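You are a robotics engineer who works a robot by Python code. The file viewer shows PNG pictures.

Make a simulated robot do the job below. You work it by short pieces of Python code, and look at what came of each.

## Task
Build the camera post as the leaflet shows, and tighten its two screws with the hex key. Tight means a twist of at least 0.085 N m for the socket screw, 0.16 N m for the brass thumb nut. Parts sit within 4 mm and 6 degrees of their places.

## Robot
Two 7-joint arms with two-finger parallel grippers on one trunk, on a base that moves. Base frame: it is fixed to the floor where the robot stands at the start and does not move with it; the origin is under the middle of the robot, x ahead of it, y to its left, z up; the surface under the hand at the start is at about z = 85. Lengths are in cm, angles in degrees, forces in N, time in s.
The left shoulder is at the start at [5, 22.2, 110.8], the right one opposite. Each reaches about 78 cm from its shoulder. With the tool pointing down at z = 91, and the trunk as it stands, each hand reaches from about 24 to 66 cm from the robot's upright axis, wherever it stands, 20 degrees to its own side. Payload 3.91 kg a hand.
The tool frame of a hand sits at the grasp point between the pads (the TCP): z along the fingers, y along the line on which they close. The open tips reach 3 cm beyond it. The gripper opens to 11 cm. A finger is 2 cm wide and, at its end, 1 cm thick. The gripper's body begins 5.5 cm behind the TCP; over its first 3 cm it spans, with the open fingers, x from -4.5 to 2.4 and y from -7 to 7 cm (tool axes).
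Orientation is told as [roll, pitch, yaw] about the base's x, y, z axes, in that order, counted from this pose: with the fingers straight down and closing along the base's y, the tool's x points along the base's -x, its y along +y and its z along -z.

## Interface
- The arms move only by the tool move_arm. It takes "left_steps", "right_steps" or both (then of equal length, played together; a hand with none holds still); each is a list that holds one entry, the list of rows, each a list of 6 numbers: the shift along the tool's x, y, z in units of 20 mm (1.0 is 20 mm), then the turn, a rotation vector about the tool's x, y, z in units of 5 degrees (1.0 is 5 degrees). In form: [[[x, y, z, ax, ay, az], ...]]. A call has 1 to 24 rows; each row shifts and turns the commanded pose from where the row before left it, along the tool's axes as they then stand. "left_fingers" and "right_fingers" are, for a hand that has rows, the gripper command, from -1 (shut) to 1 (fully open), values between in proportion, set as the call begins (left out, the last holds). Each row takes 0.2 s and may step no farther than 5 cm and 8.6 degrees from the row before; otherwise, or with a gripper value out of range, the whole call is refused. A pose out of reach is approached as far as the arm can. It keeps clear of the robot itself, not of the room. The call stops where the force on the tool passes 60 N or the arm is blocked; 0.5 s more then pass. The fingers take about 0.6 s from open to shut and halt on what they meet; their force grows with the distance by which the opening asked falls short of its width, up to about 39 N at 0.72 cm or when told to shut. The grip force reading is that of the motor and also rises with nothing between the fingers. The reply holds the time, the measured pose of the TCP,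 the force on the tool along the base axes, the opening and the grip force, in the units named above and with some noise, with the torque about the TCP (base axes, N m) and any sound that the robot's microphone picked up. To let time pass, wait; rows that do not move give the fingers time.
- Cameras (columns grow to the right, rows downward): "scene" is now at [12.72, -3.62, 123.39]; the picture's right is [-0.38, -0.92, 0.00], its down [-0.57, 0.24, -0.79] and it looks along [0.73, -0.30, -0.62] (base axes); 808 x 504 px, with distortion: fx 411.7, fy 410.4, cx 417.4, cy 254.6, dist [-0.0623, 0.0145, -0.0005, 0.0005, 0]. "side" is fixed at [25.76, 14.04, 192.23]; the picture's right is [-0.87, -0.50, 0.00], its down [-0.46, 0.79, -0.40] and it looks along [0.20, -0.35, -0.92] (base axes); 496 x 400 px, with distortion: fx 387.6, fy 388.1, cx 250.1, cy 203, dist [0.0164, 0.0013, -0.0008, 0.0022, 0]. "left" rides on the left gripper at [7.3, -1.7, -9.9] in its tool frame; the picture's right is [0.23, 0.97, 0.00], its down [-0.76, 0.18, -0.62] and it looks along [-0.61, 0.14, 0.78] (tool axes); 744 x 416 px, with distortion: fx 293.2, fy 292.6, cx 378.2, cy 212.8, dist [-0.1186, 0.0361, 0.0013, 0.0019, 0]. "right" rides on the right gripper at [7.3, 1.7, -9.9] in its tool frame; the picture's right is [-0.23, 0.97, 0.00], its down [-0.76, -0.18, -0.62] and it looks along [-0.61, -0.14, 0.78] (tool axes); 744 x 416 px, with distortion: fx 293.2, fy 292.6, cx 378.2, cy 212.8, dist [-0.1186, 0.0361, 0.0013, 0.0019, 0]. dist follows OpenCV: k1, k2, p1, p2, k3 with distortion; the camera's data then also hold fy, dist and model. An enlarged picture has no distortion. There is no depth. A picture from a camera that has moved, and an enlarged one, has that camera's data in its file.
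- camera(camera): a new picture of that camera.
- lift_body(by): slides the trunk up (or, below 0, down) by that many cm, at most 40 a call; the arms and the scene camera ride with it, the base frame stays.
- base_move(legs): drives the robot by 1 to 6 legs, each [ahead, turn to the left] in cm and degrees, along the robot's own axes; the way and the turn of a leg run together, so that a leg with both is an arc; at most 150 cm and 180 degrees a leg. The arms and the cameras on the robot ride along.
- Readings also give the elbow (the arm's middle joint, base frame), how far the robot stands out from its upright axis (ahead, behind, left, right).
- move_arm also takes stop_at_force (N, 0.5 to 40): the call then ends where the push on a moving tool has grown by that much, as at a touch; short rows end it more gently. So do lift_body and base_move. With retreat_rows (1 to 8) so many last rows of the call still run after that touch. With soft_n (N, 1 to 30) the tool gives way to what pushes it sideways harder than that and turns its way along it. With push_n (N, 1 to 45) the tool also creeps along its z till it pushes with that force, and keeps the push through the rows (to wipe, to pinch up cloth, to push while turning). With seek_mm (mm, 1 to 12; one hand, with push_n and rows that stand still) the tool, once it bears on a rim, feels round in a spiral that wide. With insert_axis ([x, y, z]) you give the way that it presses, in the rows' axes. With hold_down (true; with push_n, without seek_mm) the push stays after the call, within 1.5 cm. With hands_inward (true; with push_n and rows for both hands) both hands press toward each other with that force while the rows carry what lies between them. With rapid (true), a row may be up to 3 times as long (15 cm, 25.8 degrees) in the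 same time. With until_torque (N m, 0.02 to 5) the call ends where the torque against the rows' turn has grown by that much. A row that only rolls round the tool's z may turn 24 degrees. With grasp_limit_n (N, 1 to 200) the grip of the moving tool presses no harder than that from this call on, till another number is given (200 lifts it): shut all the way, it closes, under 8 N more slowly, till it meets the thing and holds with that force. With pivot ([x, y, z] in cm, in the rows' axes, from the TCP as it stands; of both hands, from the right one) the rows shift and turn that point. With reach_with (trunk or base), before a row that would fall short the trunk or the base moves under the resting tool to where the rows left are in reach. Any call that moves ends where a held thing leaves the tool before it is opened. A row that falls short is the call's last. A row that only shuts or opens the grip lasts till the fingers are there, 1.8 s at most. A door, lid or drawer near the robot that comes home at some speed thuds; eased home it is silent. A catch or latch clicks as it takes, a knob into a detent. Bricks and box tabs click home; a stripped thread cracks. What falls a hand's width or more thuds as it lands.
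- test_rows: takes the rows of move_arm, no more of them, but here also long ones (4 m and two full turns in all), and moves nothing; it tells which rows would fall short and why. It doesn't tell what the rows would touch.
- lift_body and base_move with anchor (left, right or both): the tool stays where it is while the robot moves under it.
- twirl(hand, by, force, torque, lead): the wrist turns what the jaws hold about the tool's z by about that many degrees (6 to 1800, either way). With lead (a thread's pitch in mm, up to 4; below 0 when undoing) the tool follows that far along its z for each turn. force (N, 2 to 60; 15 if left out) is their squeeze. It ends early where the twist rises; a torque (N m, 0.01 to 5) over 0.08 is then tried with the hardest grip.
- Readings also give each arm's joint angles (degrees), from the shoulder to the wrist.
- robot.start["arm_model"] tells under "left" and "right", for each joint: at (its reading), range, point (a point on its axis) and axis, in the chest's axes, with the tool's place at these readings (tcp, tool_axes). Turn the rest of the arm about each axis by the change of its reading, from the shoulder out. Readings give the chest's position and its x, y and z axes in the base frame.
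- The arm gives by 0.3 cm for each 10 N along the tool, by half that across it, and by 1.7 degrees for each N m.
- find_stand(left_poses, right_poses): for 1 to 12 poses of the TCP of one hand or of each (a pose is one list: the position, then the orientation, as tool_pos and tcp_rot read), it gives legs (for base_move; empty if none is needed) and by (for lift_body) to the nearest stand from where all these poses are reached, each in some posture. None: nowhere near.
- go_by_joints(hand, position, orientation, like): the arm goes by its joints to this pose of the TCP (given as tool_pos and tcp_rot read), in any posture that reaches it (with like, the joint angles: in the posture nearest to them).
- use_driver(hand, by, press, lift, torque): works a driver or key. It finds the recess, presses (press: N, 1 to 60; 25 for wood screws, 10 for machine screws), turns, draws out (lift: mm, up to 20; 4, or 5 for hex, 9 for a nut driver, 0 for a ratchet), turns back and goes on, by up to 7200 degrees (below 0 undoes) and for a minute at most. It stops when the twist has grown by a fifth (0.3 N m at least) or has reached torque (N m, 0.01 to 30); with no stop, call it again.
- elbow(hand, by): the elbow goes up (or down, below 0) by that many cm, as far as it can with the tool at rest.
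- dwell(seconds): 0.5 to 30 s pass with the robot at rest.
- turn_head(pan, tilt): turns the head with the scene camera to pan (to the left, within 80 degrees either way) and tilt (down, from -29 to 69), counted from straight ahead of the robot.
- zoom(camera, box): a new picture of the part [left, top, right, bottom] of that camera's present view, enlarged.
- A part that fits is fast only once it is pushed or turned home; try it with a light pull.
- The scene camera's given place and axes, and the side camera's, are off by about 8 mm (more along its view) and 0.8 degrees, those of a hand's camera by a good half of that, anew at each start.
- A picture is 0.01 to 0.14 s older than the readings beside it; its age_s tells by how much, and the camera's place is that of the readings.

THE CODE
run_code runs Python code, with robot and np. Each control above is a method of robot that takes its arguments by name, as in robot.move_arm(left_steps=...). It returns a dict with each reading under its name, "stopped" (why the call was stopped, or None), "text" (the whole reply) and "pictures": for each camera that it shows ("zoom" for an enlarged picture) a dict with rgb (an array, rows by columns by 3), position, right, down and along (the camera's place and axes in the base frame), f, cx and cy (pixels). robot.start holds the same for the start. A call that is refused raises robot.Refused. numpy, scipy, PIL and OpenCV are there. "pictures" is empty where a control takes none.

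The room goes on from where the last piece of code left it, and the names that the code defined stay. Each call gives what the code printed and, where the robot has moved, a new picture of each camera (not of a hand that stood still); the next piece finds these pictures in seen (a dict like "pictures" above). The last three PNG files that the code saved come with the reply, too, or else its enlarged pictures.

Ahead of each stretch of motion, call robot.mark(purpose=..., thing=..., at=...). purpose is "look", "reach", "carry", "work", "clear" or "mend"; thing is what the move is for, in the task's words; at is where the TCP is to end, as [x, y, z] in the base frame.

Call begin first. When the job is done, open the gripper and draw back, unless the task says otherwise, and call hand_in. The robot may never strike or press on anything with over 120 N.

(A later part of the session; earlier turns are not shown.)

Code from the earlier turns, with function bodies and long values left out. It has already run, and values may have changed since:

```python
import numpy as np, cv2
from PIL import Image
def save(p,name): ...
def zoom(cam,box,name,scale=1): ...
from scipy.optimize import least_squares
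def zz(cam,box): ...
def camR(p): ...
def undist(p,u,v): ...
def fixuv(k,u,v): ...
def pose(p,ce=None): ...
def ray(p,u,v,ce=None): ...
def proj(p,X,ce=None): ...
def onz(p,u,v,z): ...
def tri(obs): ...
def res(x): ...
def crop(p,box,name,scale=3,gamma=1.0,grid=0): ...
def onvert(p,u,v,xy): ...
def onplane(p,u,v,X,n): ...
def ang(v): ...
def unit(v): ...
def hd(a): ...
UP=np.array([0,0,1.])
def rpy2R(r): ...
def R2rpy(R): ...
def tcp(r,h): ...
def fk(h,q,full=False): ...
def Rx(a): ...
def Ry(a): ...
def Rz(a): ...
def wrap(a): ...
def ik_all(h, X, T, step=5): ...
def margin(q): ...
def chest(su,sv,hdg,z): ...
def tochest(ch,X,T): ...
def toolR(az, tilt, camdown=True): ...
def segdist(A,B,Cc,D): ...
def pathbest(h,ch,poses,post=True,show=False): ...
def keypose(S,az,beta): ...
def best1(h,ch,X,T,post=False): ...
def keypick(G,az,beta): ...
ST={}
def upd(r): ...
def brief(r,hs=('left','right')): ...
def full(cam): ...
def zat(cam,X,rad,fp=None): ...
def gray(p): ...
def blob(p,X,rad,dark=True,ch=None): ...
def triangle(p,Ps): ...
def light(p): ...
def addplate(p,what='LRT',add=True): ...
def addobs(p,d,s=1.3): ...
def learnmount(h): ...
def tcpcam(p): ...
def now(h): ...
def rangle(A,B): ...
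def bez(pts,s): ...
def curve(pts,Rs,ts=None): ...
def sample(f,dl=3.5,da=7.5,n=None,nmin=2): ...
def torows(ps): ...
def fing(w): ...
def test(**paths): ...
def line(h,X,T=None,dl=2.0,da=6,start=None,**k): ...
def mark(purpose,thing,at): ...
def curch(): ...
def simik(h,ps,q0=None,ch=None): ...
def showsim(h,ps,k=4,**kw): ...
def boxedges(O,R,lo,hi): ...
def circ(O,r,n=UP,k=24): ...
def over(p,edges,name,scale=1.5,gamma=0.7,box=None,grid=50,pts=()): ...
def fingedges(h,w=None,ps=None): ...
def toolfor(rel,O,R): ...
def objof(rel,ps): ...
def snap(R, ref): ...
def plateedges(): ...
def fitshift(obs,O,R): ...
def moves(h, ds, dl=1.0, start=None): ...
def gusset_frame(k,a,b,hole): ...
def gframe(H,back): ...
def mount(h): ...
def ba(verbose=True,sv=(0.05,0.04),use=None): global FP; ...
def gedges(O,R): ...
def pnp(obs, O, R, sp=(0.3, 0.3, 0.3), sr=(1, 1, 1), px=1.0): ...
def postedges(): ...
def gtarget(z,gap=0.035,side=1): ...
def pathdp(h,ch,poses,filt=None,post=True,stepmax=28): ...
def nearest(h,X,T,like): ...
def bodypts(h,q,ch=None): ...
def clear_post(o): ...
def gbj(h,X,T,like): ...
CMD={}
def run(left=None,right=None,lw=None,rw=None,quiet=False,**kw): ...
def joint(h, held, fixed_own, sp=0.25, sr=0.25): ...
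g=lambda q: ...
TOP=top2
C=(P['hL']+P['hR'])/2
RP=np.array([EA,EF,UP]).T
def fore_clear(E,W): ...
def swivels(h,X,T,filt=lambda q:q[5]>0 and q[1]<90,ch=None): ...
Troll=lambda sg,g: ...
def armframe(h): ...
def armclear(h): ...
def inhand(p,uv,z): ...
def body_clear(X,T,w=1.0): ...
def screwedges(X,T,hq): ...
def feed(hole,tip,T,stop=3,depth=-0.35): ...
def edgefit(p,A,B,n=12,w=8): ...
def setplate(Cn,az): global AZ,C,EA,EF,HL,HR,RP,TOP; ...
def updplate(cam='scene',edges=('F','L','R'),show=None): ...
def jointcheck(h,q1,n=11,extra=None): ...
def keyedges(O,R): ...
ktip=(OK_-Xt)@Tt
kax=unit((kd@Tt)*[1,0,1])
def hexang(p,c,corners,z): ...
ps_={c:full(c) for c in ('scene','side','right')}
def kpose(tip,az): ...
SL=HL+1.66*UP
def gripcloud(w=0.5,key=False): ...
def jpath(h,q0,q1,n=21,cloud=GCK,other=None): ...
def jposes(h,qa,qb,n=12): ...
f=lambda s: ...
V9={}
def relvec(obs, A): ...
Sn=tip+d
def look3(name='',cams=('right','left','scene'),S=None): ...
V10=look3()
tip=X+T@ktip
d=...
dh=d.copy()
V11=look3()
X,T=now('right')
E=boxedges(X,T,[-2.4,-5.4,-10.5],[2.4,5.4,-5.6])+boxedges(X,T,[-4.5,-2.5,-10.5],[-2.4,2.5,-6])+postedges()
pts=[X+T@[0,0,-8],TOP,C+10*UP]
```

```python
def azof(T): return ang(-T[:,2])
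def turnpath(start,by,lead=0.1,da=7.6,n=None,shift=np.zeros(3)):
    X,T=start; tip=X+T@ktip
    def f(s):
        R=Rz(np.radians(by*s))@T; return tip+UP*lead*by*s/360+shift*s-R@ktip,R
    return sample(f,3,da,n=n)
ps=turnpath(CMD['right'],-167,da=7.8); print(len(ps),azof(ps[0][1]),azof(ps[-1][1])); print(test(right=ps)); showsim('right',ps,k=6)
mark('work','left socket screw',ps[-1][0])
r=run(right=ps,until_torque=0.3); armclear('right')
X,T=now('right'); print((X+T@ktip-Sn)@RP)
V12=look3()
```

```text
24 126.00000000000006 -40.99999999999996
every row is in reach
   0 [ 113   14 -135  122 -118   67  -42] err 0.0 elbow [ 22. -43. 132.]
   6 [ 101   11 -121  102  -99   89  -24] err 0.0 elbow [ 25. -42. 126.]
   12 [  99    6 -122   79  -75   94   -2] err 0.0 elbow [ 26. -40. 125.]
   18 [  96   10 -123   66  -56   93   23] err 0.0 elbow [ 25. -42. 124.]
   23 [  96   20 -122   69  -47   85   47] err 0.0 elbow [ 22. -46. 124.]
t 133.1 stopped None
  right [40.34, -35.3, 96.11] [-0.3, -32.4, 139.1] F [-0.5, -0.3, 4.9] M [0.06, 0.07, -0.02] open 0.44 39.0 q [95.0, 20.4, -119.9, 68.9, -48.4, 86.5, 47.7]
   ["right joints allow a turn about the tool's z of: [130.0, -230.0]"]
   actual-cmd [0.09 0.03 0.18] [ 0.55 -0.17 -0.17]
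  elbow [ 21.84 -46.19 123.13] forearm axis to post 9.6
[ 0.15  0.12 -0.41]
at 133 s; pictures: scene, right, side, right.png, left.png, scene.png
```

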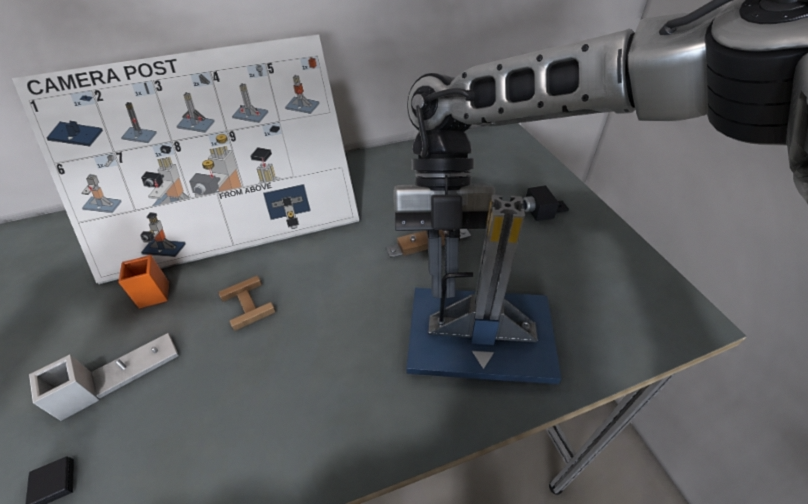

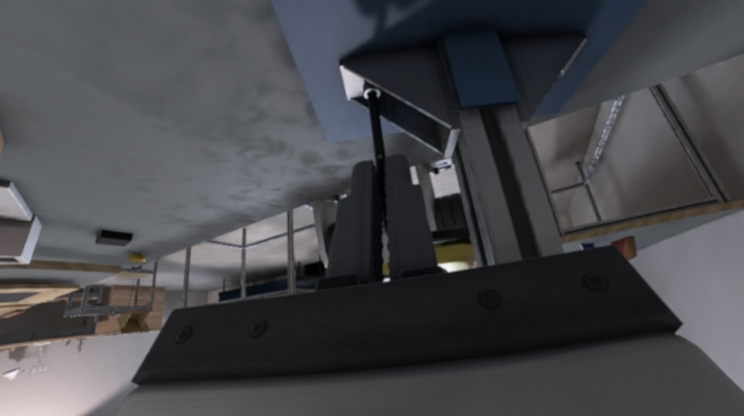

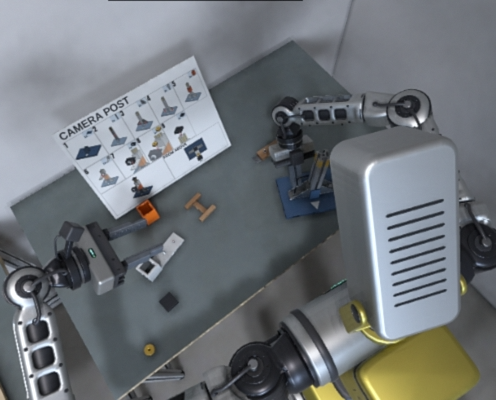

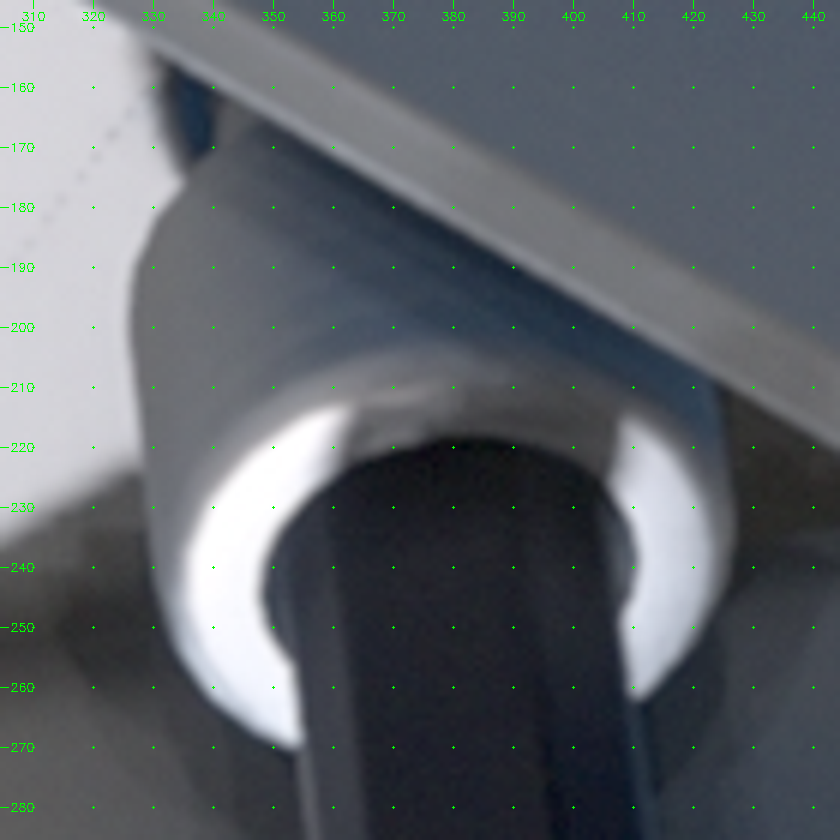

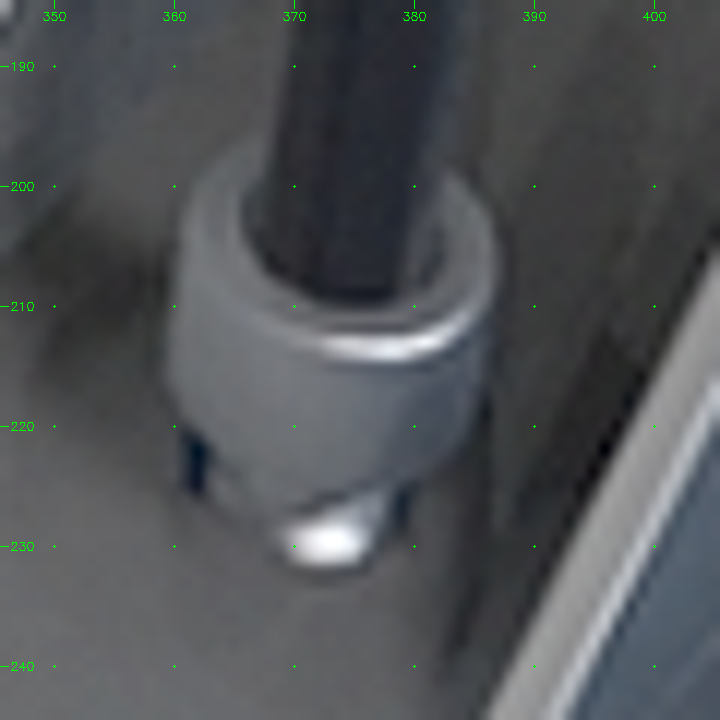

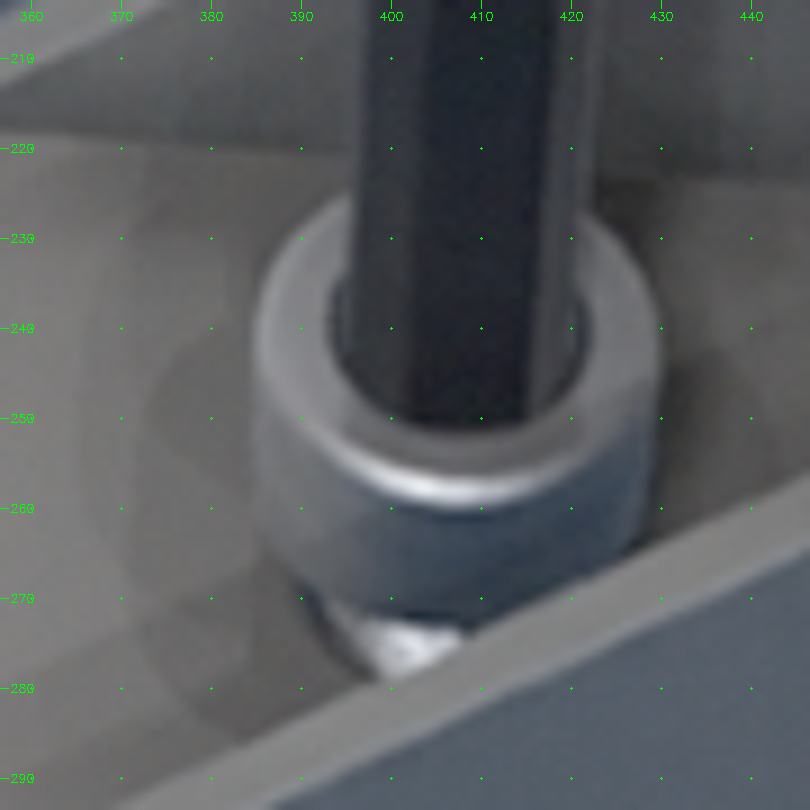

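```python
from scipy import ndimage as ndi
def grads(p,sig=1.0):
    g=np.log(np.asarray(p['rgb']).astype(float).mean(2)+25); return ndi.gaussian_filter(g,sig,order=(0,1)),ndi.gaussian_filter(g,sig,order=(1,0))
def fitshape(p,pts,nrm,sg,rad=14,sig=1.0,cap=0.06):
    gx,gy=grads(p,sig)
    def sc(o):
        q=pts[None]+o[:,None]; v=ndi.map_coordinates(gx,[q[...,1],q[...,0]],order=1)*nrm[:,0]+ndi.map_coordinates(gy,[q[...,1],q[...,0]],order=1)*nrm[:,1]
        v=np.where(sg==0,np.abs(v)*0.7,v*sg); return np.tanh(v/cap).mean(1)
    a=np.arange(-rad,rad+.1,1.); o=np.array(np.meshgrid(a,a)).reshape(2,-1).T; b=o[np.argmax(sc(o))]
    a=np.arange(-1,1.01,.2); o=b+np.array(np.meshgrid(a,a)).reshape(2,-1).T; s=sc(o); return o[np.argmax(s)],s.max()
def ring(p,S,r,k=60):
    t=np.linspace(0,2*np.pi,k,endpoint=False); f=lambda t:proj(p,S+r*np.c_[np.cos(t),np.sin(t),0*t]); q=f(t); d=f(t+.01)-q
    n=np.c_[d[:,1],-d[:,0]]; n/=np.linalg.norm(n,axis=1)[:,None]; n*=np.sign(np.sum(n*(q-proj(p,S)),1))[:,None]; return q,n,t
def keymask(p,tip,ax,q,m=0.06):
    a=proj(p,tip); b=proj(p,tip-3*ax); o,R=pose(p); k=p['f']/((tip-o)@R[:,2]); u=unit(b-a); s=np.clip((q-a)@u,0,None)
    return np.linalg.norm(q-a-s[:,None]*u,axis=1)>(0.29+m)*k
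def findhead(p,S,tip=None,ax=-UP,rad=16,show=None):
    c=proj(p,S); o,R=pose(p); k=p['f']/((S-o)@R[:,2]); ca=np.arctan2(*(o-S)[1::-1]); off=np.zeros(2)
    q1,n1,t=ring(p,S,0.325); q2,n2,t=ring(p,S-0.04*UP,0.5); far=np.cos(t-ca)<0.25
    e=np.array([-np.sin(ca),np.cos(ca),0]); q3=[];n3=[]
    for s in(-1,1):
        w=S+s*0.5*e-np.linspace(.1,.4,6)[:,None]*UP; uv=proj(p,w); d=unit(uv[-1]-uv[0]); q3.append(uv); n3.append(np.tile([d[1],-d[0]],(6,1)))
    q=np.vstack([q1,q2[far]]+q3); n=np.vstack([n1,n2[far]]+n3); sg=np.r_[np.ones(len(q1)),np.zeros(len(q)-len(q1))]
    for it in range(2):
        m=np.ones(len(q),bool) if tip is None else keymask(p,tip,ax,q+off)
        o_,s=fitshape(p,q[m]+off,n[m],sg[m],rad if it==0 else 4,sig=max(0.8,k/70),cap=0.04); off=off+o_
    if show is not None: show.append(q[m]+off)
    return c+off,s
def findtip(p,tip,T,rad=14,show=None):
    ax=T@kax; e1=T[:,1]; e2=np.cross(ax,e1); o,R=pose(p); k=p['f']/((tip-o)@R[:,2])
    hx=np.array([0.289*(np.cos(t)*e1+np.sin(t)*e2) for t in np.radians(np.arange(0,360,60)+KROLL)])
    P_=np.vstack([proj(p,tip+hx),proj(p,tip+hx-0.9*ax)]); from scipy.spatial import ConvexHull
    v=ConvexHull(P_).vertices; q=[];n=[]; cen=P_.mean(0)
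    for a,b in zip(v,np.roll(v,-1)):
        if a>=6 and b>=6: continue
        w=P_[a]+np.linspace(.15,.85,8)[:,None]*(P_[b]-P_[a]); d=unit(P_[b]-P_[a]); nn=np.array([d[1],-d[0]]); nn*=np.sign(nn@(w[0]-cen)); q.append(w); n.append(np.tile(nn,(8,1)))
    q=np.vstack(q); n=np.vstack(n); off,s=fitshape(p,q,n,np.ones(len(q)),rad,sig=max(0.8,k/70),cap=0.08)
    if show is not None: show.append(q+off)
    return proj(p,tip)+off,s
KROLL=0
for V,nm in((V9,'V9'),(V10,'V10')):
    X,T=tcpcam(V['right']); tip=X+T@ktip
    for c in V: print(nm,c,'head',findhead(V[c],Sn,tip,T@kax),'tip',findtip(V[c],tip,T))
print('manual V9: right (347.3,178.3),(393.5,256.5); left (375.5,230.5),(377,212); scene (411.2,272.2),(395.3,238.8)')
print('manual V10: right (377.5,168.5),(375.5,213.5); left (376,229),(377,217.5); scene (398.8,266),(405,250.5)')
for V,nm in((V11,'V11'),(V12,'V12')):
    X,T=tcpcam(V['right']); tip=X+T@ktip; ob=[]
    for c in V: h_=findhead(V[c],Sn,tip,T@kax); print(nm,c,'head',h_); ob.append((V[c],*h_[0]))
    print(tri(ob[1:]))
updplate()
X,T=now('right'); p=zat('scene',[X+T@[0,0,-8],C+10*UP,SL],4); over(p,[],'a.png',scale=1.5,gamma=0.6,grid=0)
```

```text
V9 right head (array([347.88, 176.77]), np.float64(0.6329820304317743)) tip (array([393.57, 258.29]), np.float64(0.6468087350066691))
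V9 left head (array([375.41, 232.92]), np.float64(0.9256704110837902)) tip (array([377.5 , 210.85]), np.float64(0.8556638991694612))
V9 scene head (array([410.73, 273.9 ]), np.float64(0.8117120145325243)) tip (array([395.91, 238.76]), np.float64(0.9177312151311187))
V10 right head (array([378.58, 170.03]), np.float64(0.7126222165031291)) tip (array([376.28, 216.64]), np.float64(0.5707080075265505))
V10 left head (array([376.03, 231.81]), np.float64(0.9346645081102043)) tip (array([377.89, 217.02]), np.float64(0.7132282421906565))
V10 scene head (array([398.28, 266.5 ]), np.float64(0.8727739061991265)) tip (array([403.8 , 249.43]), np.float64(0.6814540638428515))
manual V9: right (347.3,178.3),(393.5,256.5); left (375.5,230.5),(377,212); scene (411.2,272.2),(395.3,238.8)
manual V10: right (377.5,168.5),(375.5,213.5); left (376,229),(377,217.5); scene (398.8,266),(405,250.5)
V11 right head (array([378.91, 243.16]), np.float64(0.9455175649974767))
V11 left head (array([374.95, 205.6 ]), np.float64(0.9955402686863448))
V11 scene head (array([407.93, 241.84]), np.float64(0.9850447520239611))
[ 39.18 -34.25  88.09]
V12 right head (array([379.1 , 242.79]), np.float64(0.9125307736551784))
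V12 left head (array([374.19, 204.4 ]), np.float64(0.9608770688273224))
V12 scene head (array([407.66, 239.91]), np.float64(0.9898926131423882))
[ 39.2  -34.26  88.04]
plate shift [ 0.01 -0.    0.2 ] tri res [ 0.71 -0.49 -0.05  0.06 -0.06 -0.13] edge med 0.6045181995051933
at 133 s; pictures: a.png
```

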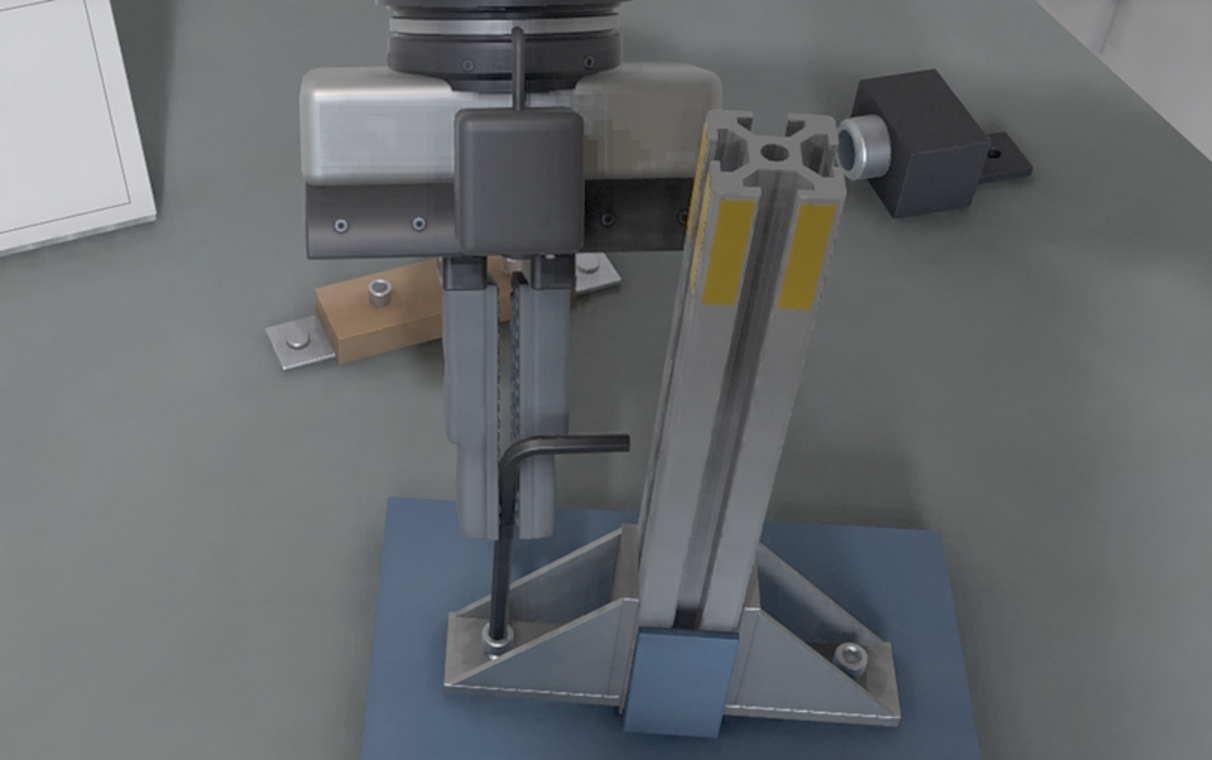

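```python
def findhead(p,S,tip=None,ax=-UP,rad=16,show=None):
    c=proj(p,S); o,R=pose(p); k=p['f']/((S-o)@R[:,2]); ca=np.arctan2(*(o-S)[1::-1]); off=np.zeros(2)
    q1,n1,t=ring(p,S,0.325); q2,n2,t=ring(p,S-0.045*UP,0.495); far=np.cos(t-ca)<0.2; near=np.cos(t-ca)>-0.25
    e=np.array([-np.sin(ca),np.cos(ca),0]); q3=[];n3=[]
    for s in(-1,1):
        w=S+s*0.5*e-np.linspace(.1,.4,6)[:,None]*UP; uv=proj(p,w); d=unit(uv[-1]-uv[0]); nn=np.array([d[1],-d[0]]); nn*=np.sign(nn@(uv[0]-c)); q3.append(uv); n3.append(np.tile(nn,(6,1)))
    q=np.vstack([q1[near],q2[far]]+q3); n=np.vstack([n1[near],n2[far]]+n3); sg=np.r_[np.ones(near.sum()),-np.ones(far.sum()),np.zeros(12)]
    for it in range(2):
        m=np.ones(len(q),bool) if tip is None else keymask(p,tip,ax,q+off)
        o_,s=fitshape(p,q[m]+off,n[m],sg[m],rad if it==0 else 4,sig=max(0.7,k/80),cap=0.07); off=off+o_
    if show is not None: show.append(q[m]+off)
    return c+off,s
for V,nm in((V9,'V9'),(V10,'V10'),(V11,'V11'),(V12,'V12')):
    X,T=tcpcam(V['right']); tip=X+T@ktip
    for c in V: print(nm,c,'head',findhead(V[c],Sn-0.1*UP,tip,T@kax))
print('manual V9: right (347.3,178.3); left (375.5,230.5); scene (411.2,272.2)')
print('manual V10: right (377.5,168.5); left (376,229); scene (398.8,266)')
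```

```text
V9 right head (array([347.54, 179.34]), np.float64(0.803508447817235))
V9 left head (array([375.06, 230.9 ]), np.float64(0.8673167285071433))
V9 scene head (array([410.91, 272.77]), np.float64(0.912972506024635))
V10 right head (array([378.11, 170.64]), np.float64(0.7113407038291251))
V10 left head (array([376.09, 231.17]), np.float64(0.873673408944353))
V10 scene head (array([398.47, 265.97]), np.float64(0.8122170262043192))
V11 right head (array([378.83, 243.69]), np.float64(0.8892930374158649))
V11 left head (array([375.01, 205.17]), np.float64(0.9786157357384339))
V11 scene head (array([407.72, 241.69]), np.float64(0.9508398582746673))
V12 right head (array([379.38, 242.85]), np.float64(0.8563556672211787))
V12 left head (array([373.64, 204.59]), np.float64(0.8900150956146766))
V12 scene head (array([407.85, 239.16]), np.float64(0.966299049175228))
manual V9: right (347.3,178.3); left (375.5,230.5); scene (411.2,272.2)
manual V10: right (377.5,168.5); left (376,229); scene (398.8,266)
at 133 s; pictures: none, as the robot has not moved
```

```python
_p=V10['right']; _X,_T=tcpcam(_p); KT0=np.array([375.5,213.5])-proj(_p,_X+_T@ktip); print(KT0)
def backpath(start,by,up=1.0,shift=np.zeros(3),ease=4,da=7.9):
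    X,T=start; tip=X+T@ktip; ps=[(X,T)]
    for dz,a in((0.25*up,ease*0.6),(0.62*up,ease*0.9),(0.95*up,ease+0.5)):
        R=Rz(np.radians(a))@T; ps.append((tip+dz*UP-R@ktip,R))
    a0=ease+0.5
    def f(s):
        R=Rz(np.radians(a0+(by-a0)*s))@T; return tip+UP*(0.95*up+0.05*up*s+0.2*np.sin(np.pi*s))+shift*s-R@ktip,R
    return ps+sample(f,3,da)[1:]
def measure(S,cams=('right','scene'),draw=False,quiet=False):
    X,T=now('right'); tip=X+T@ktip; obs=[]; V={}; info=[]
    for c in cams:
        p=zat(c,[tip],0.8); V[c]=p; sh=[]
        ut,st=findtip(p,tip,T,rad=6 if c=='right' else 14,show=sh)
        if c=='right':
            slip=ut-proj(p,tip)-KT0-[0.7,2.6]; info.append('slip %s'%np.round(slip,1)); ut=proj(p,tip)+KT0+(slip if np.linalg.norm(slip)>3 and st>0.6 else 0)
        o,dr=ray(p,*ut); tipc=o+dr*np.linalg.norm(tip-o)
        uh,s=findhead(p,S,tipc,T@kax,rad=26 if c=='right' else 16,show=sh); obs.append((p,ut,uh)); info.append('%s %.2f/%.2f'%(c,st,s))
        if draw:
            u,v=np.round((ut+uh)/2).astype(int); hw={'right':75,'scene':45,'left':30}[c]; sc=400/(2*hw)
            a=(255*(np.asarray(p['rgb'])/255.)**0.6).astype(np.uint8); a=np.array(Image.fromarray(a).crop((u-hw,v-hw,u+hw,v+hw)).resize((400,400),Image.BICUBIC))
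            for q in np.vstack(sh): cv2.circle(a,tuple(np.round((q-[u-hw,v-hw]+.5)*sc-.5).astype(int).tolist()),1,(255,0,0),-1)
            V[c+'_img']=a
    def f(d): return np.concatenate([((proj(p,tip+d)-proj(p,tip))-(np.array(b)-np.array(a))) for p,a,b in obs])
    s=least_squares(f,np.zeros(3))
    if not quiet: print('  socket-tip',np.round(s.x@RP,2),'res %.1f'%np.abs(s.fun).max(),info)
    V['res']=np.abs(s.fun).max(); V['obs']=obs
    return s.x,V
def depth(S):
    X,T=now('right'); tip=X+T@ktip; p=zat('right',[tip],0.8); ax=T@kax
    uh,s=findhead(p,tip-0.3*ax,tip,ax,rad=26); a=proj(p,tip)+KT0; e=proj(p,tip-0.4*ax)-proj(p,tip)
    return 0.4*(uh-a)@e/(e@e),np.cross(np.r_[unit(e),0],np.r_[uh-a,0])[2]/88,s,p
print(depth(Sn)[:3])
SS=Sn-0.15*UP
ps=backpath(CMD['right'],125,up=0.97); print(len(ps),azof(ps[-1][1]))
mark('work','left socket screw',ps[-1][0])
r=run(right=ps)
d,V=measure(SS,draw=True); Image.fromarray(np.hstack([V['right_img'],V['scene_img']])).resize((1400,700),Image.BICUBIC).save('m.png')
V13=look3(cams=('right','scene'))
```

```text
[ 0.62 -2.54]
(np.float64(0.37017983716890857), np.float64(0.002251779858349658), np.float64(0.8785866761342149))
21 84.00000000000009
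t 137.4 stopped None
  right [39.43, -32.64, 96.64] [0.2, -32.2, -96.2] F [0.4, 0.2, 0.1] M [0.02, -0.02, -0.01] open 0.44 39.1 q [105.9, 8.7, -124.6, 103.0, -94.5, 85.0, -23.2]
   ["right joints allow a turn about the tool's z of: [200.0, -140.0]"]
   actual-cmd [ 0.04 -0.   -0.03] [-0.17  0.01 -0.09]
  socket-tip [-0.09 -0.05 -0.42] res 2.1 ['slip [-3.3 -0.7]', 'right 0.64/0.71', 'scene 0.67/0.93']
at 137 s; pictures: scene, right, side, m.png, right.png, scene.png
```

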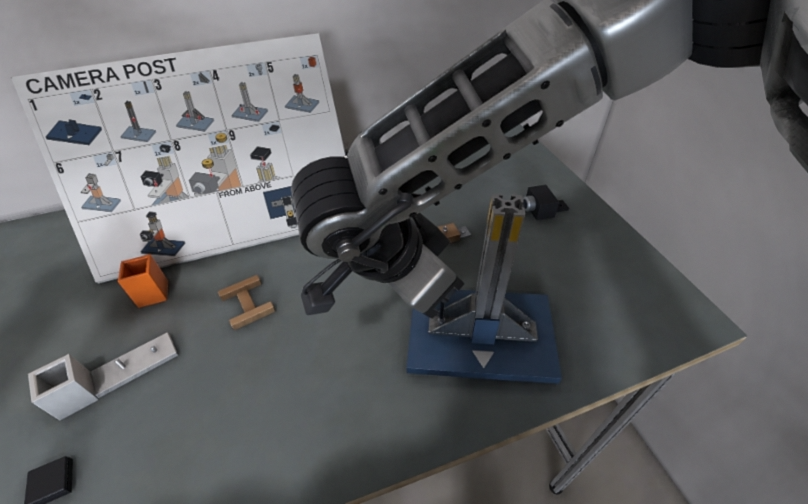

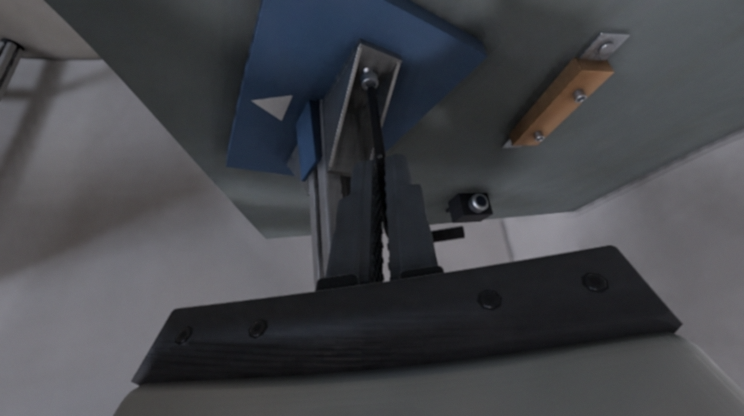

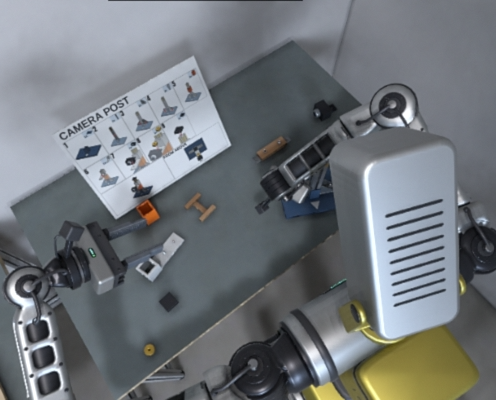

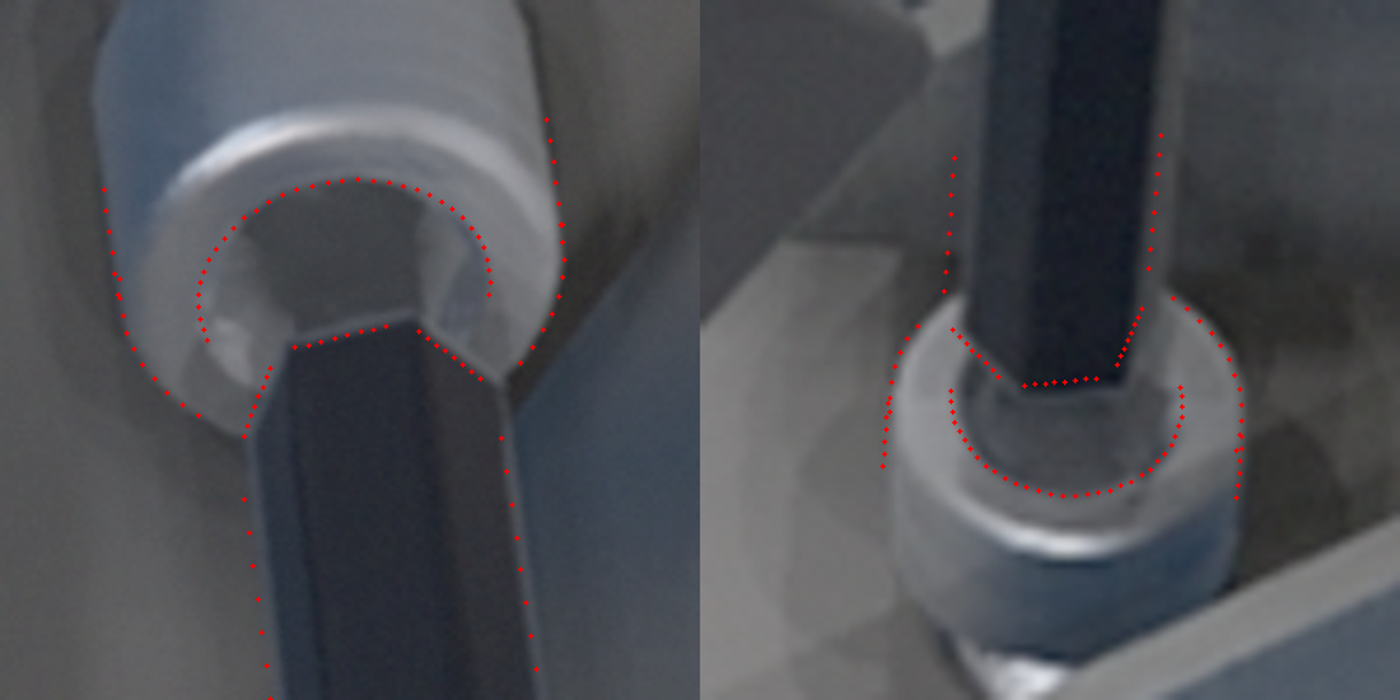

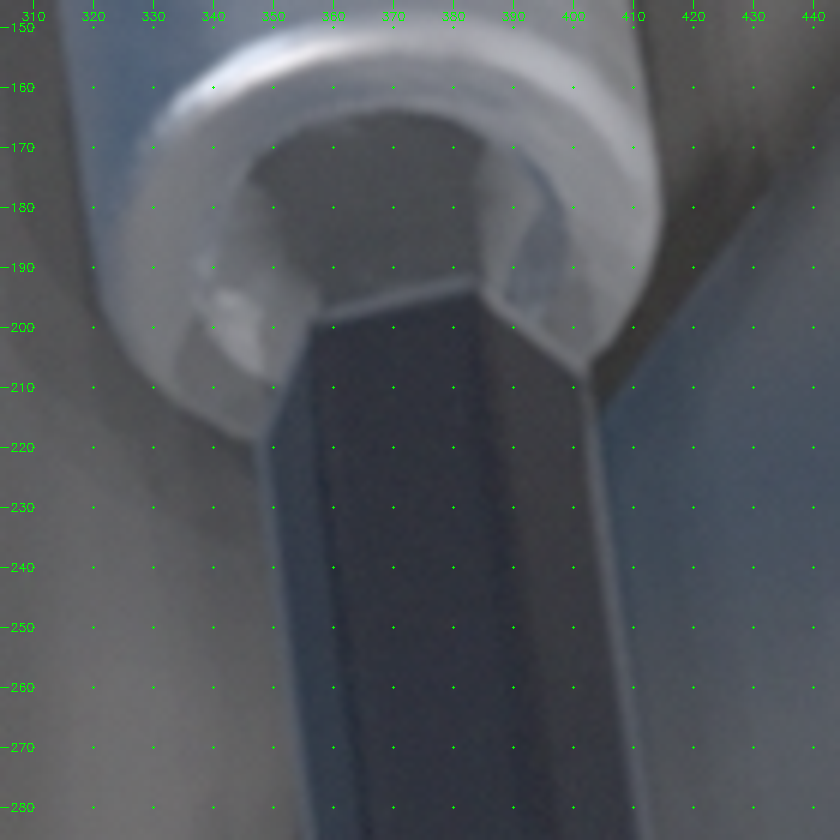

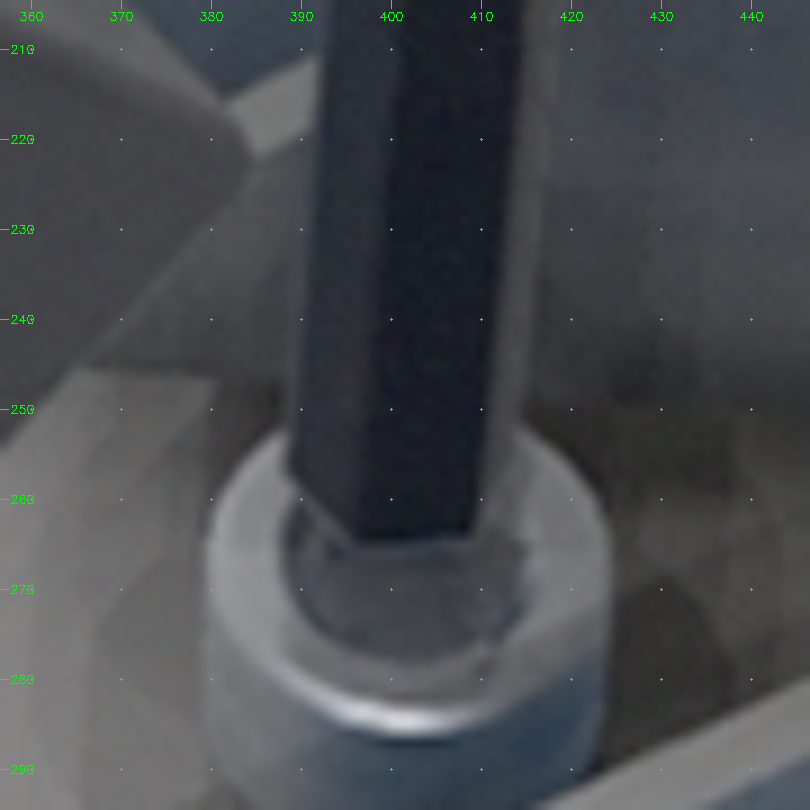

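```python
from scipy.spatial import ConvexHull
def findtip(p,tip,T,rad=14,show=None):
    ax=T@kax; e1=T[:,1]; e2=np.cross(ax,e1); o,R=pose(p); k=p['f']/((tip-o)@R[:,2])
    hx=np.array([0.283*(np.cos(t)*e1+np.sin(t)*e2) for t in np.radians(np.arange(0,360,60)+KROLL)])
    fr=[(hx[i]+hx[(i+1)%6])@(o-tip)>0 for i in range(6)]
    A=proj(p,tip+hx); B=proj(p,tip+hx-1.0*ax); cen=(A.mean(0)+B.mean(0))/2; q=[];n=[];sg=[]
    def add(a,b,m,s):
        w=a+np.linspace(.15,.85,m)[:,None]*(b-a); d=unit(b-a); nn=np.array([d[1],-d[0]]); nn*=np.sign(nn@(w[m//2]-cen)); q.append(w); n.append(np.tile(nn,(m,1))); sg.append(np.full(m,s))
    for i in range(6):
        if fr[i]: add(A[i],A[(i+1)%6],6,1)
        if fr[i] or fr[i-1]: add(A[i],B[i],9,0)
    q=np.vstack(q); n=np.vstack(n); off,s=fitshape(p,q,n,np.concatenate(sg),rad,sig=max(0.7,k/90),cap=0.05)
    if show is not None: show.append(q+off)
    return proj(p,tip)+off,s
for V,nm in((V9,'V9'),(V10,'V10'),(V13,'V13')):
    X,T=tcpcam(V['right']); tip=X+T@ktip
    for c in V: print(nm,c,'tip',findtip(V[c],tip,T))
print('manual V9: (393.5,256.5) (377,212) (395.3,238.8); V10: (375.5,213.5) (377,217.5) (405,250.5); V13 (375,213),(401.3,255.3)')
X,T=now('right'); tip=X+T@ktip
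d=relvec([(V13['right'],(375,213),(368.5,187)),(V13['scene'],(401.3,255.3),(402,266))],tip)
```

```text
V9 right tip (array([392.17, 258.69]), np.float64(0.6341170114022928))
V9 left tip (array([377.3 , 210.65]), np.float64(0.7575213152777266))
V9 scene tip (array([396.31, 239.16]), np.float64(0.8283089165305463))
V10 right tip (array([376.28, 216.24]), np.float64(0.6211775178850746))
V10 left tip (array([377.29, 217.02]), np.float64(0.7200468099076093))
V10 scene tip (array([404.2 , 250.03]), np.float64(0.7820564558636954))
V13 right tip (array([375.48, 214.64]), np.float64(0.6658679300369618))
V13 scene tip (array([401.64, 254.77]), np.float64(0.8733246877070857))
manual V9: (393.5,256.5) (377,212) (395.3,238.8); V10: (375.5,213.5) (377,217.5) (405,250.5); V13 (375,213),(401.3,255.3)
rel (EA,EF,up) [-0.03  0.01 -0.37] res [-0.1 -0.1  0.1 -0.3]
at 137 s; pictures: none, as the robot has not moved
```

```python
def measure(S,cams=('right','scene'),draw=True,quiet=False):
    X,T=now('right'); tip=X+T@ktip; obs=[]; V={}; info=[]; ims=[]; ok=True
    for c in cams:
        p=zat(c,[tip],0.8); V[c]=p; sh=[]
        ut,st=findtip(p,tip,T,rad=8 if c=='right' else 14,show=sh)
        if c=='right':
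            slip=ut-proj(p,tip)-KT0-[0,2.0]; info.append('slip %s'%np.round(slip,1)); ut=proj(p,tip)+KT0; V['slip']=slip
        o,dr=ray(p,*ut); tipc=o+dr*np.linalg.norm(tip-o)
        uh,s=findhead(p,S,tipc,T@kax,rad=26 if c=='right' else 16,show=sh); obs.append((p,ut,uh)); info.append('%s %.2f/%.2f'%(c,st,s)); ok&=(s>0.55)
        if draw:
            u,v=np.round((ut+uh)/2).astype(int); hw={'right':75,'scene':45,'left':30}[c]; sc=300/(2*hw)
            a=(255*(np.asarray(p['rgb'])/255.)**0.6).astype(np.uint8); a=np.array(Image.fromarray(a).crop((u-hw,v-hw,u+hw,v+hw)).resize((300,300),Image.BICUBIC))
            for q in np.vstack(sh): a[tuple(np.clip(np.round((q-[u-hw,v-hw]+.5)*sc-.5).astype(int),0,299)[::-1])]=(255,0,0)
            ims.append(a)
    def f(d): return np.concatenate([((proj(p,tip+d)-proj(p,tip))-(np.array(b)-np.array(a))) for p,a,b in obs])
    s=least_squares(f,np.zeros(3))
    if not quiet: print('  socket-tip',np.round(s.x@RP,2),'res %.1f'%np.abs(s.fun).max(),info)
    V['res']=np.abs(s.fun).max(); V['obs']=obs; V['ok']=ok and V['res']<2.5 and np.linalg.norm(V['slip'])<4.5 and np.linalg.norm(s.x[:2])<0.3 and -0.75<s.x[2]<-0.1
    if draw: V['img']=np.vstack(ims)
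    return s.x,V
def insert(d,extra=0.52):
    X,T=CMD['right']; dh=d.copy(); dh[2]=0; tot=-d[2]+extra; a=max(0.05,-d[2]-0.25); n=4
    r=run(right=moves('right',[dh-a*UP]+[-(tot-a)/n*UP]*n,dl=2,start=(X,T)),stop_at_force=6,quiet=True)
    dp,lat,s,p=depth(None); print('  insert: depth %.2f lat %.2f score %.2f F'%(dp,lat,s),np.round(np.array(ST['right_wrist_force'])@RP,1),'stop',r['stopped'])
    return dp,r
def tipM():
    X,T=now('right'); F=np.array(ST['right_wrist_force']); M=np.array(ST['right_ft_torque']); return M-np.cross(T@ktip/100,F)
def turn(by,tq=0.3,**k):
    ps=turnpath(CMD['right'],by,**k); r=run(right=ps,until_torque=tq,quiet=True)
    X,T=now('right'); print('  turn to %.1f F'%azof(T),np.round(np.array(ST['right_wrist_force'])@RP,1),'M at tip',np.round(tipM()@RP,2),'open',ST['right_opening'],'stop',r['stopped'],'t',r['time'])
    return r
def headz(S,cams=('scene','left')):
    X,T=now('right'); tip=X+T@ktip; ob=[]
    for c in cams:
        p=zat(c,[tip],0.8); uh,s=findhead(p,tip+0.4*UP,tip,T@kax); ob.append((p,*uh))
    return tri(ob) if len(ob)>1 else onvert(ob[0][0],*ob[0][1:],S)
TURNED=160
mark('work','left socket screw',CMD['right'][0])
dp,r=insert(d)
if dp>0.28:
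    r=turn(-125,da=7.9); TURNED+=120; print('  head',headz(SS)); armclear('right')
    if not r['stopped']:
        r=run(right=backpath(CMD['right'],125,up=0.87),quiet=True); SS=SS-0.033*UP
        d,V=measure(SS); Image.fromarray(V['img']).resize((600,1200),Image.BICUBIC).save('m.png'); print(V['ok'])
```

```text
  insert: depth 0.36 lat 0.02 score 0.84 F [0.1 1.1 3.3] stop None
  turn to -41.4 F [0.6 1.2 2.1] M at tip [ 0.02 -0.02  0.  ] open 0.44 stop None t 142.7
  head [ 39.2  -34.26  88.01]
  elbow [ 21.54 -46.36 122.79] forearm axis to post 9.6
  socket-tip [ 0.03  0.07 -0.39] res 0.6 ['slip [-0.2 -1.3]', 'right 0.66/0.67', 'scene 0.86/0.93']
True
at 147 s; pictures: scene, side, m.png
```

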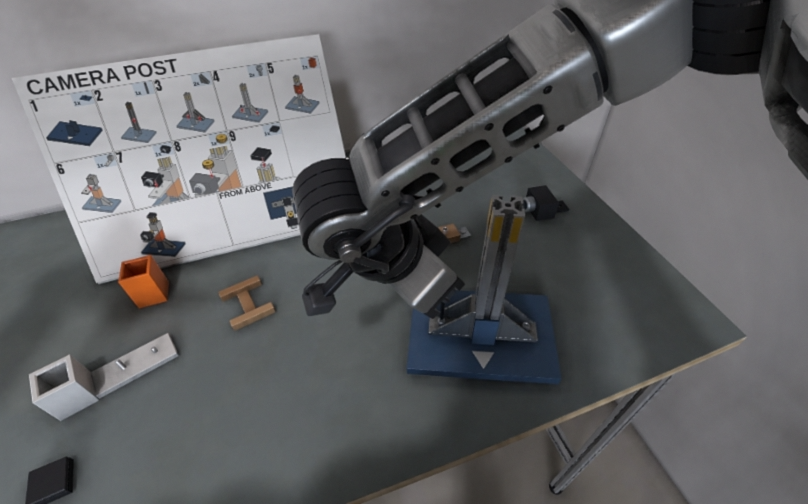

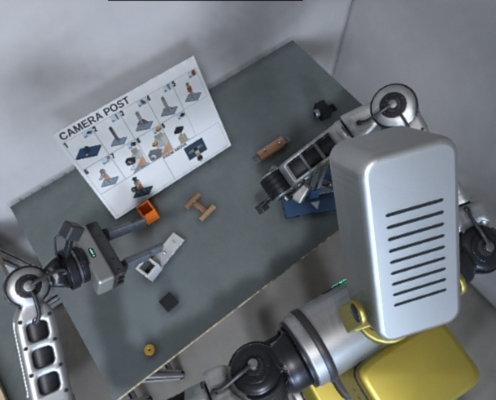

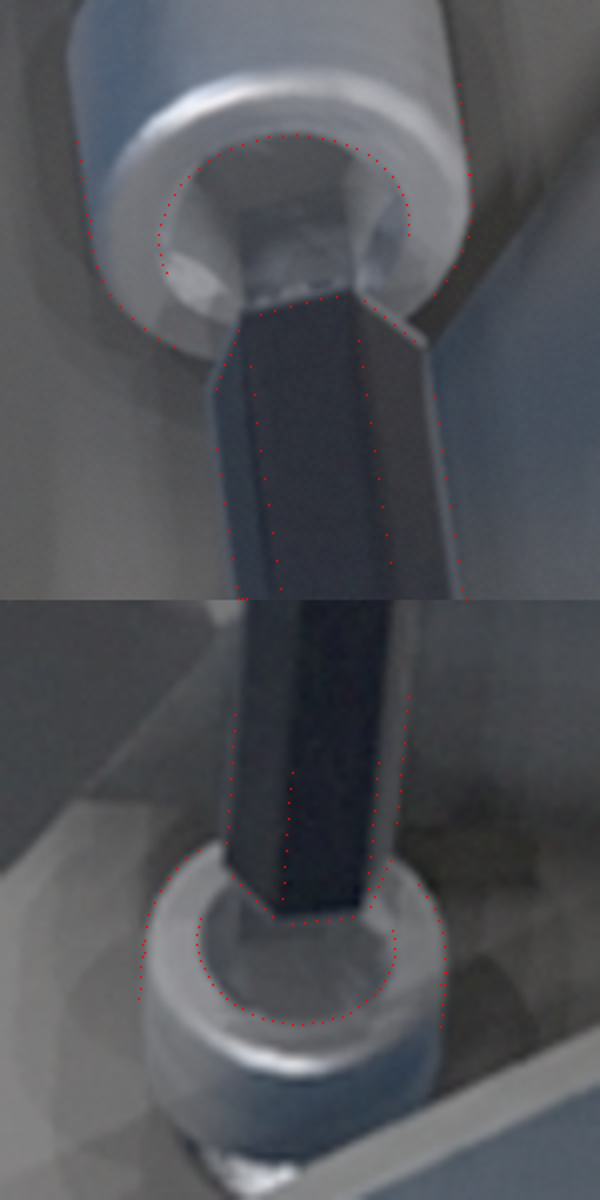

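```python
def cycle(n,by=125,tq=0.2,cams=('right','scene'),hc=('scene','left'),zstop=None):
    global d,V,SS,TURNED
    ims=[]
    for i in range(n):
        if not V['ok']: print('measure not ok'); break
        dp,r=insert(d)
        if dp<0.26: print('not in'); break
        r=turn(-by,tq=tq,da=7.9); hz=headz(SS,hc); print('  head',np.round(hz,2),'turned',TURNED+120)
        if r['stopped']: break
        TURNED+=120; SS=SS-0.033*UP
        if np.linalg.norm(np.array(ST['right_wrist_force'])[:2])>5 or abs(tipM()[2])>0.08: print('load'); break
        r=run(right=backpath(CMD['right'],by,up=0.87),quiet=True)
        if r['stopped']: break
        d,V=measure(SS,cams); ims.append(V['img'])
        if zstop and hz[2]<zstop: break
    if ims: Image.fromarray(np.hstack(ims[-5:])).save('m.png')
    armclear('right')
cycle(5)
```

```text
insert: depth 0.35 lat -0.01 score 0.84 F [0.2 0.8 5.7] stop None
  turn to -40.8 F [-0.5 -0.3  5.4] M at tip [ 0.   -0.03  0.  ] open 0.44 stop None t 152.5
  head [ 39.2  -34.24  88.01] turned 400
  socket-tip [ 0.1  -0.05 -0.34] res 0.0 ['slip [-0.4 -2.3]', 'right 0.71/0.72', 'scene 0.88/0.91']
  insert: depth 0.33 lat 0.02 score 0.85 F [0.2 0.8 3.2] stop None
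  turn to -41.8 F [1.1 3.  4.3] M at tip [-0.08 -0.01 -0.03] open 0.44 stop None t 162.3
  head [ 39.21 -34.26  87.94] turned 520
  socket-tip [-0.04  0.11 -0.33] res 0.0 ['slip [-0.6 -3.1]', 'right 0.66/0.69', 'scene 0.85/0.90']
  insert: depth 0.31 lat 0.01 score 0.86 F [-0.2 -0.4  4.1] stop None
  turn to -41.6 F [0.6 1.3 5.3] M at tip [0.06 0.05 0.  ] open 0.44 stop None t 171.9
  head [ 39.21 -34.25  87.94] turned 640
  socket-tip [ 0.    0.06 -0.3 ] res 1.0 ['slip [-1.  -4.5]', 'right 0.69/0.72', 'scene 0.89/0.89']
measure not ok
  elbow [ 24.98 -41.71 127.78] forearm axis to post 12.0
at 176 s; pictures: scene, side, m.png
```

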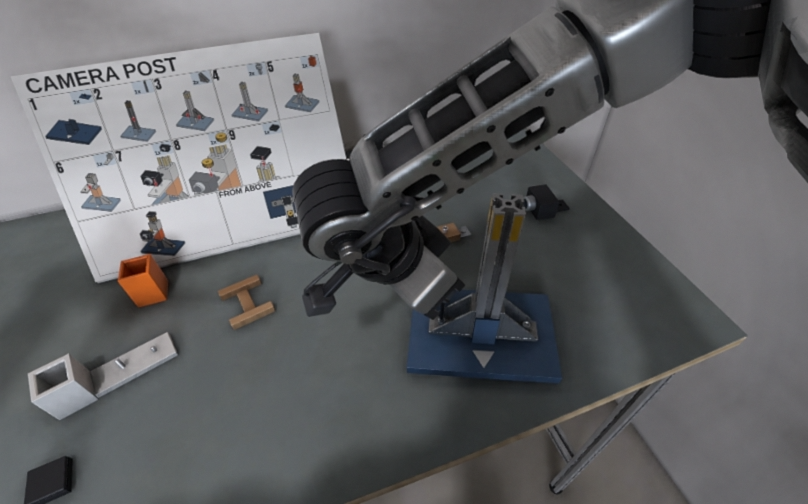

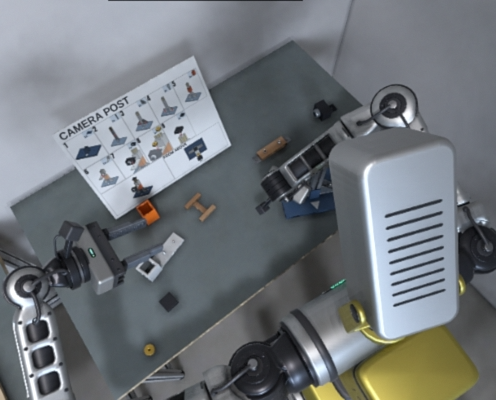

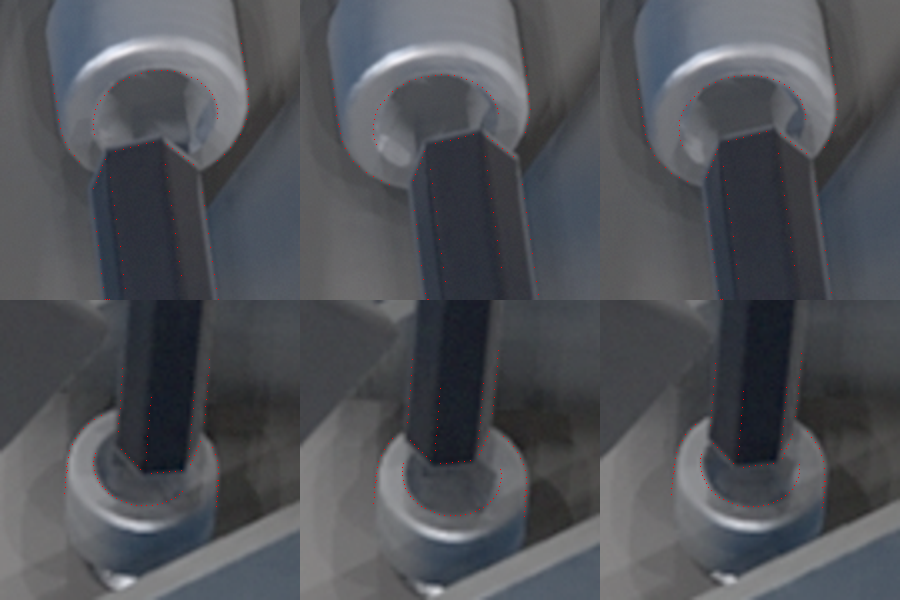

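```python
X,T=now('right')
ktop=ktip-9.2*kax
E=[(X+T@ktip,X+T@(ktip-8.2*kax)),(X+T@(ktop+[0,1,0]),X+T@(ktop+[0,3.3,0]))]
pf=full('right')
a=[]
for p in (ps_['right'],pf):
    crop(p,(425,215,480,250),'t.png',10,0.6,10); a.append(np.array(Image.open('t.png')))
Image.fromarray(np.vstack(a)).save('a.png')
p=zat('scene',[X+T@ktip,X+T@ktop],1.5); over(p,E,'b.png',scale=1.6,gamma=0.6)
p=zat('left',[X+T@ktip,X+T@ktop],1.5); over(p,E,'c.png',scale=1.6,gamma=0.6)
```

```text
at 176 s; pictures: a.png, b.png, c.png
```

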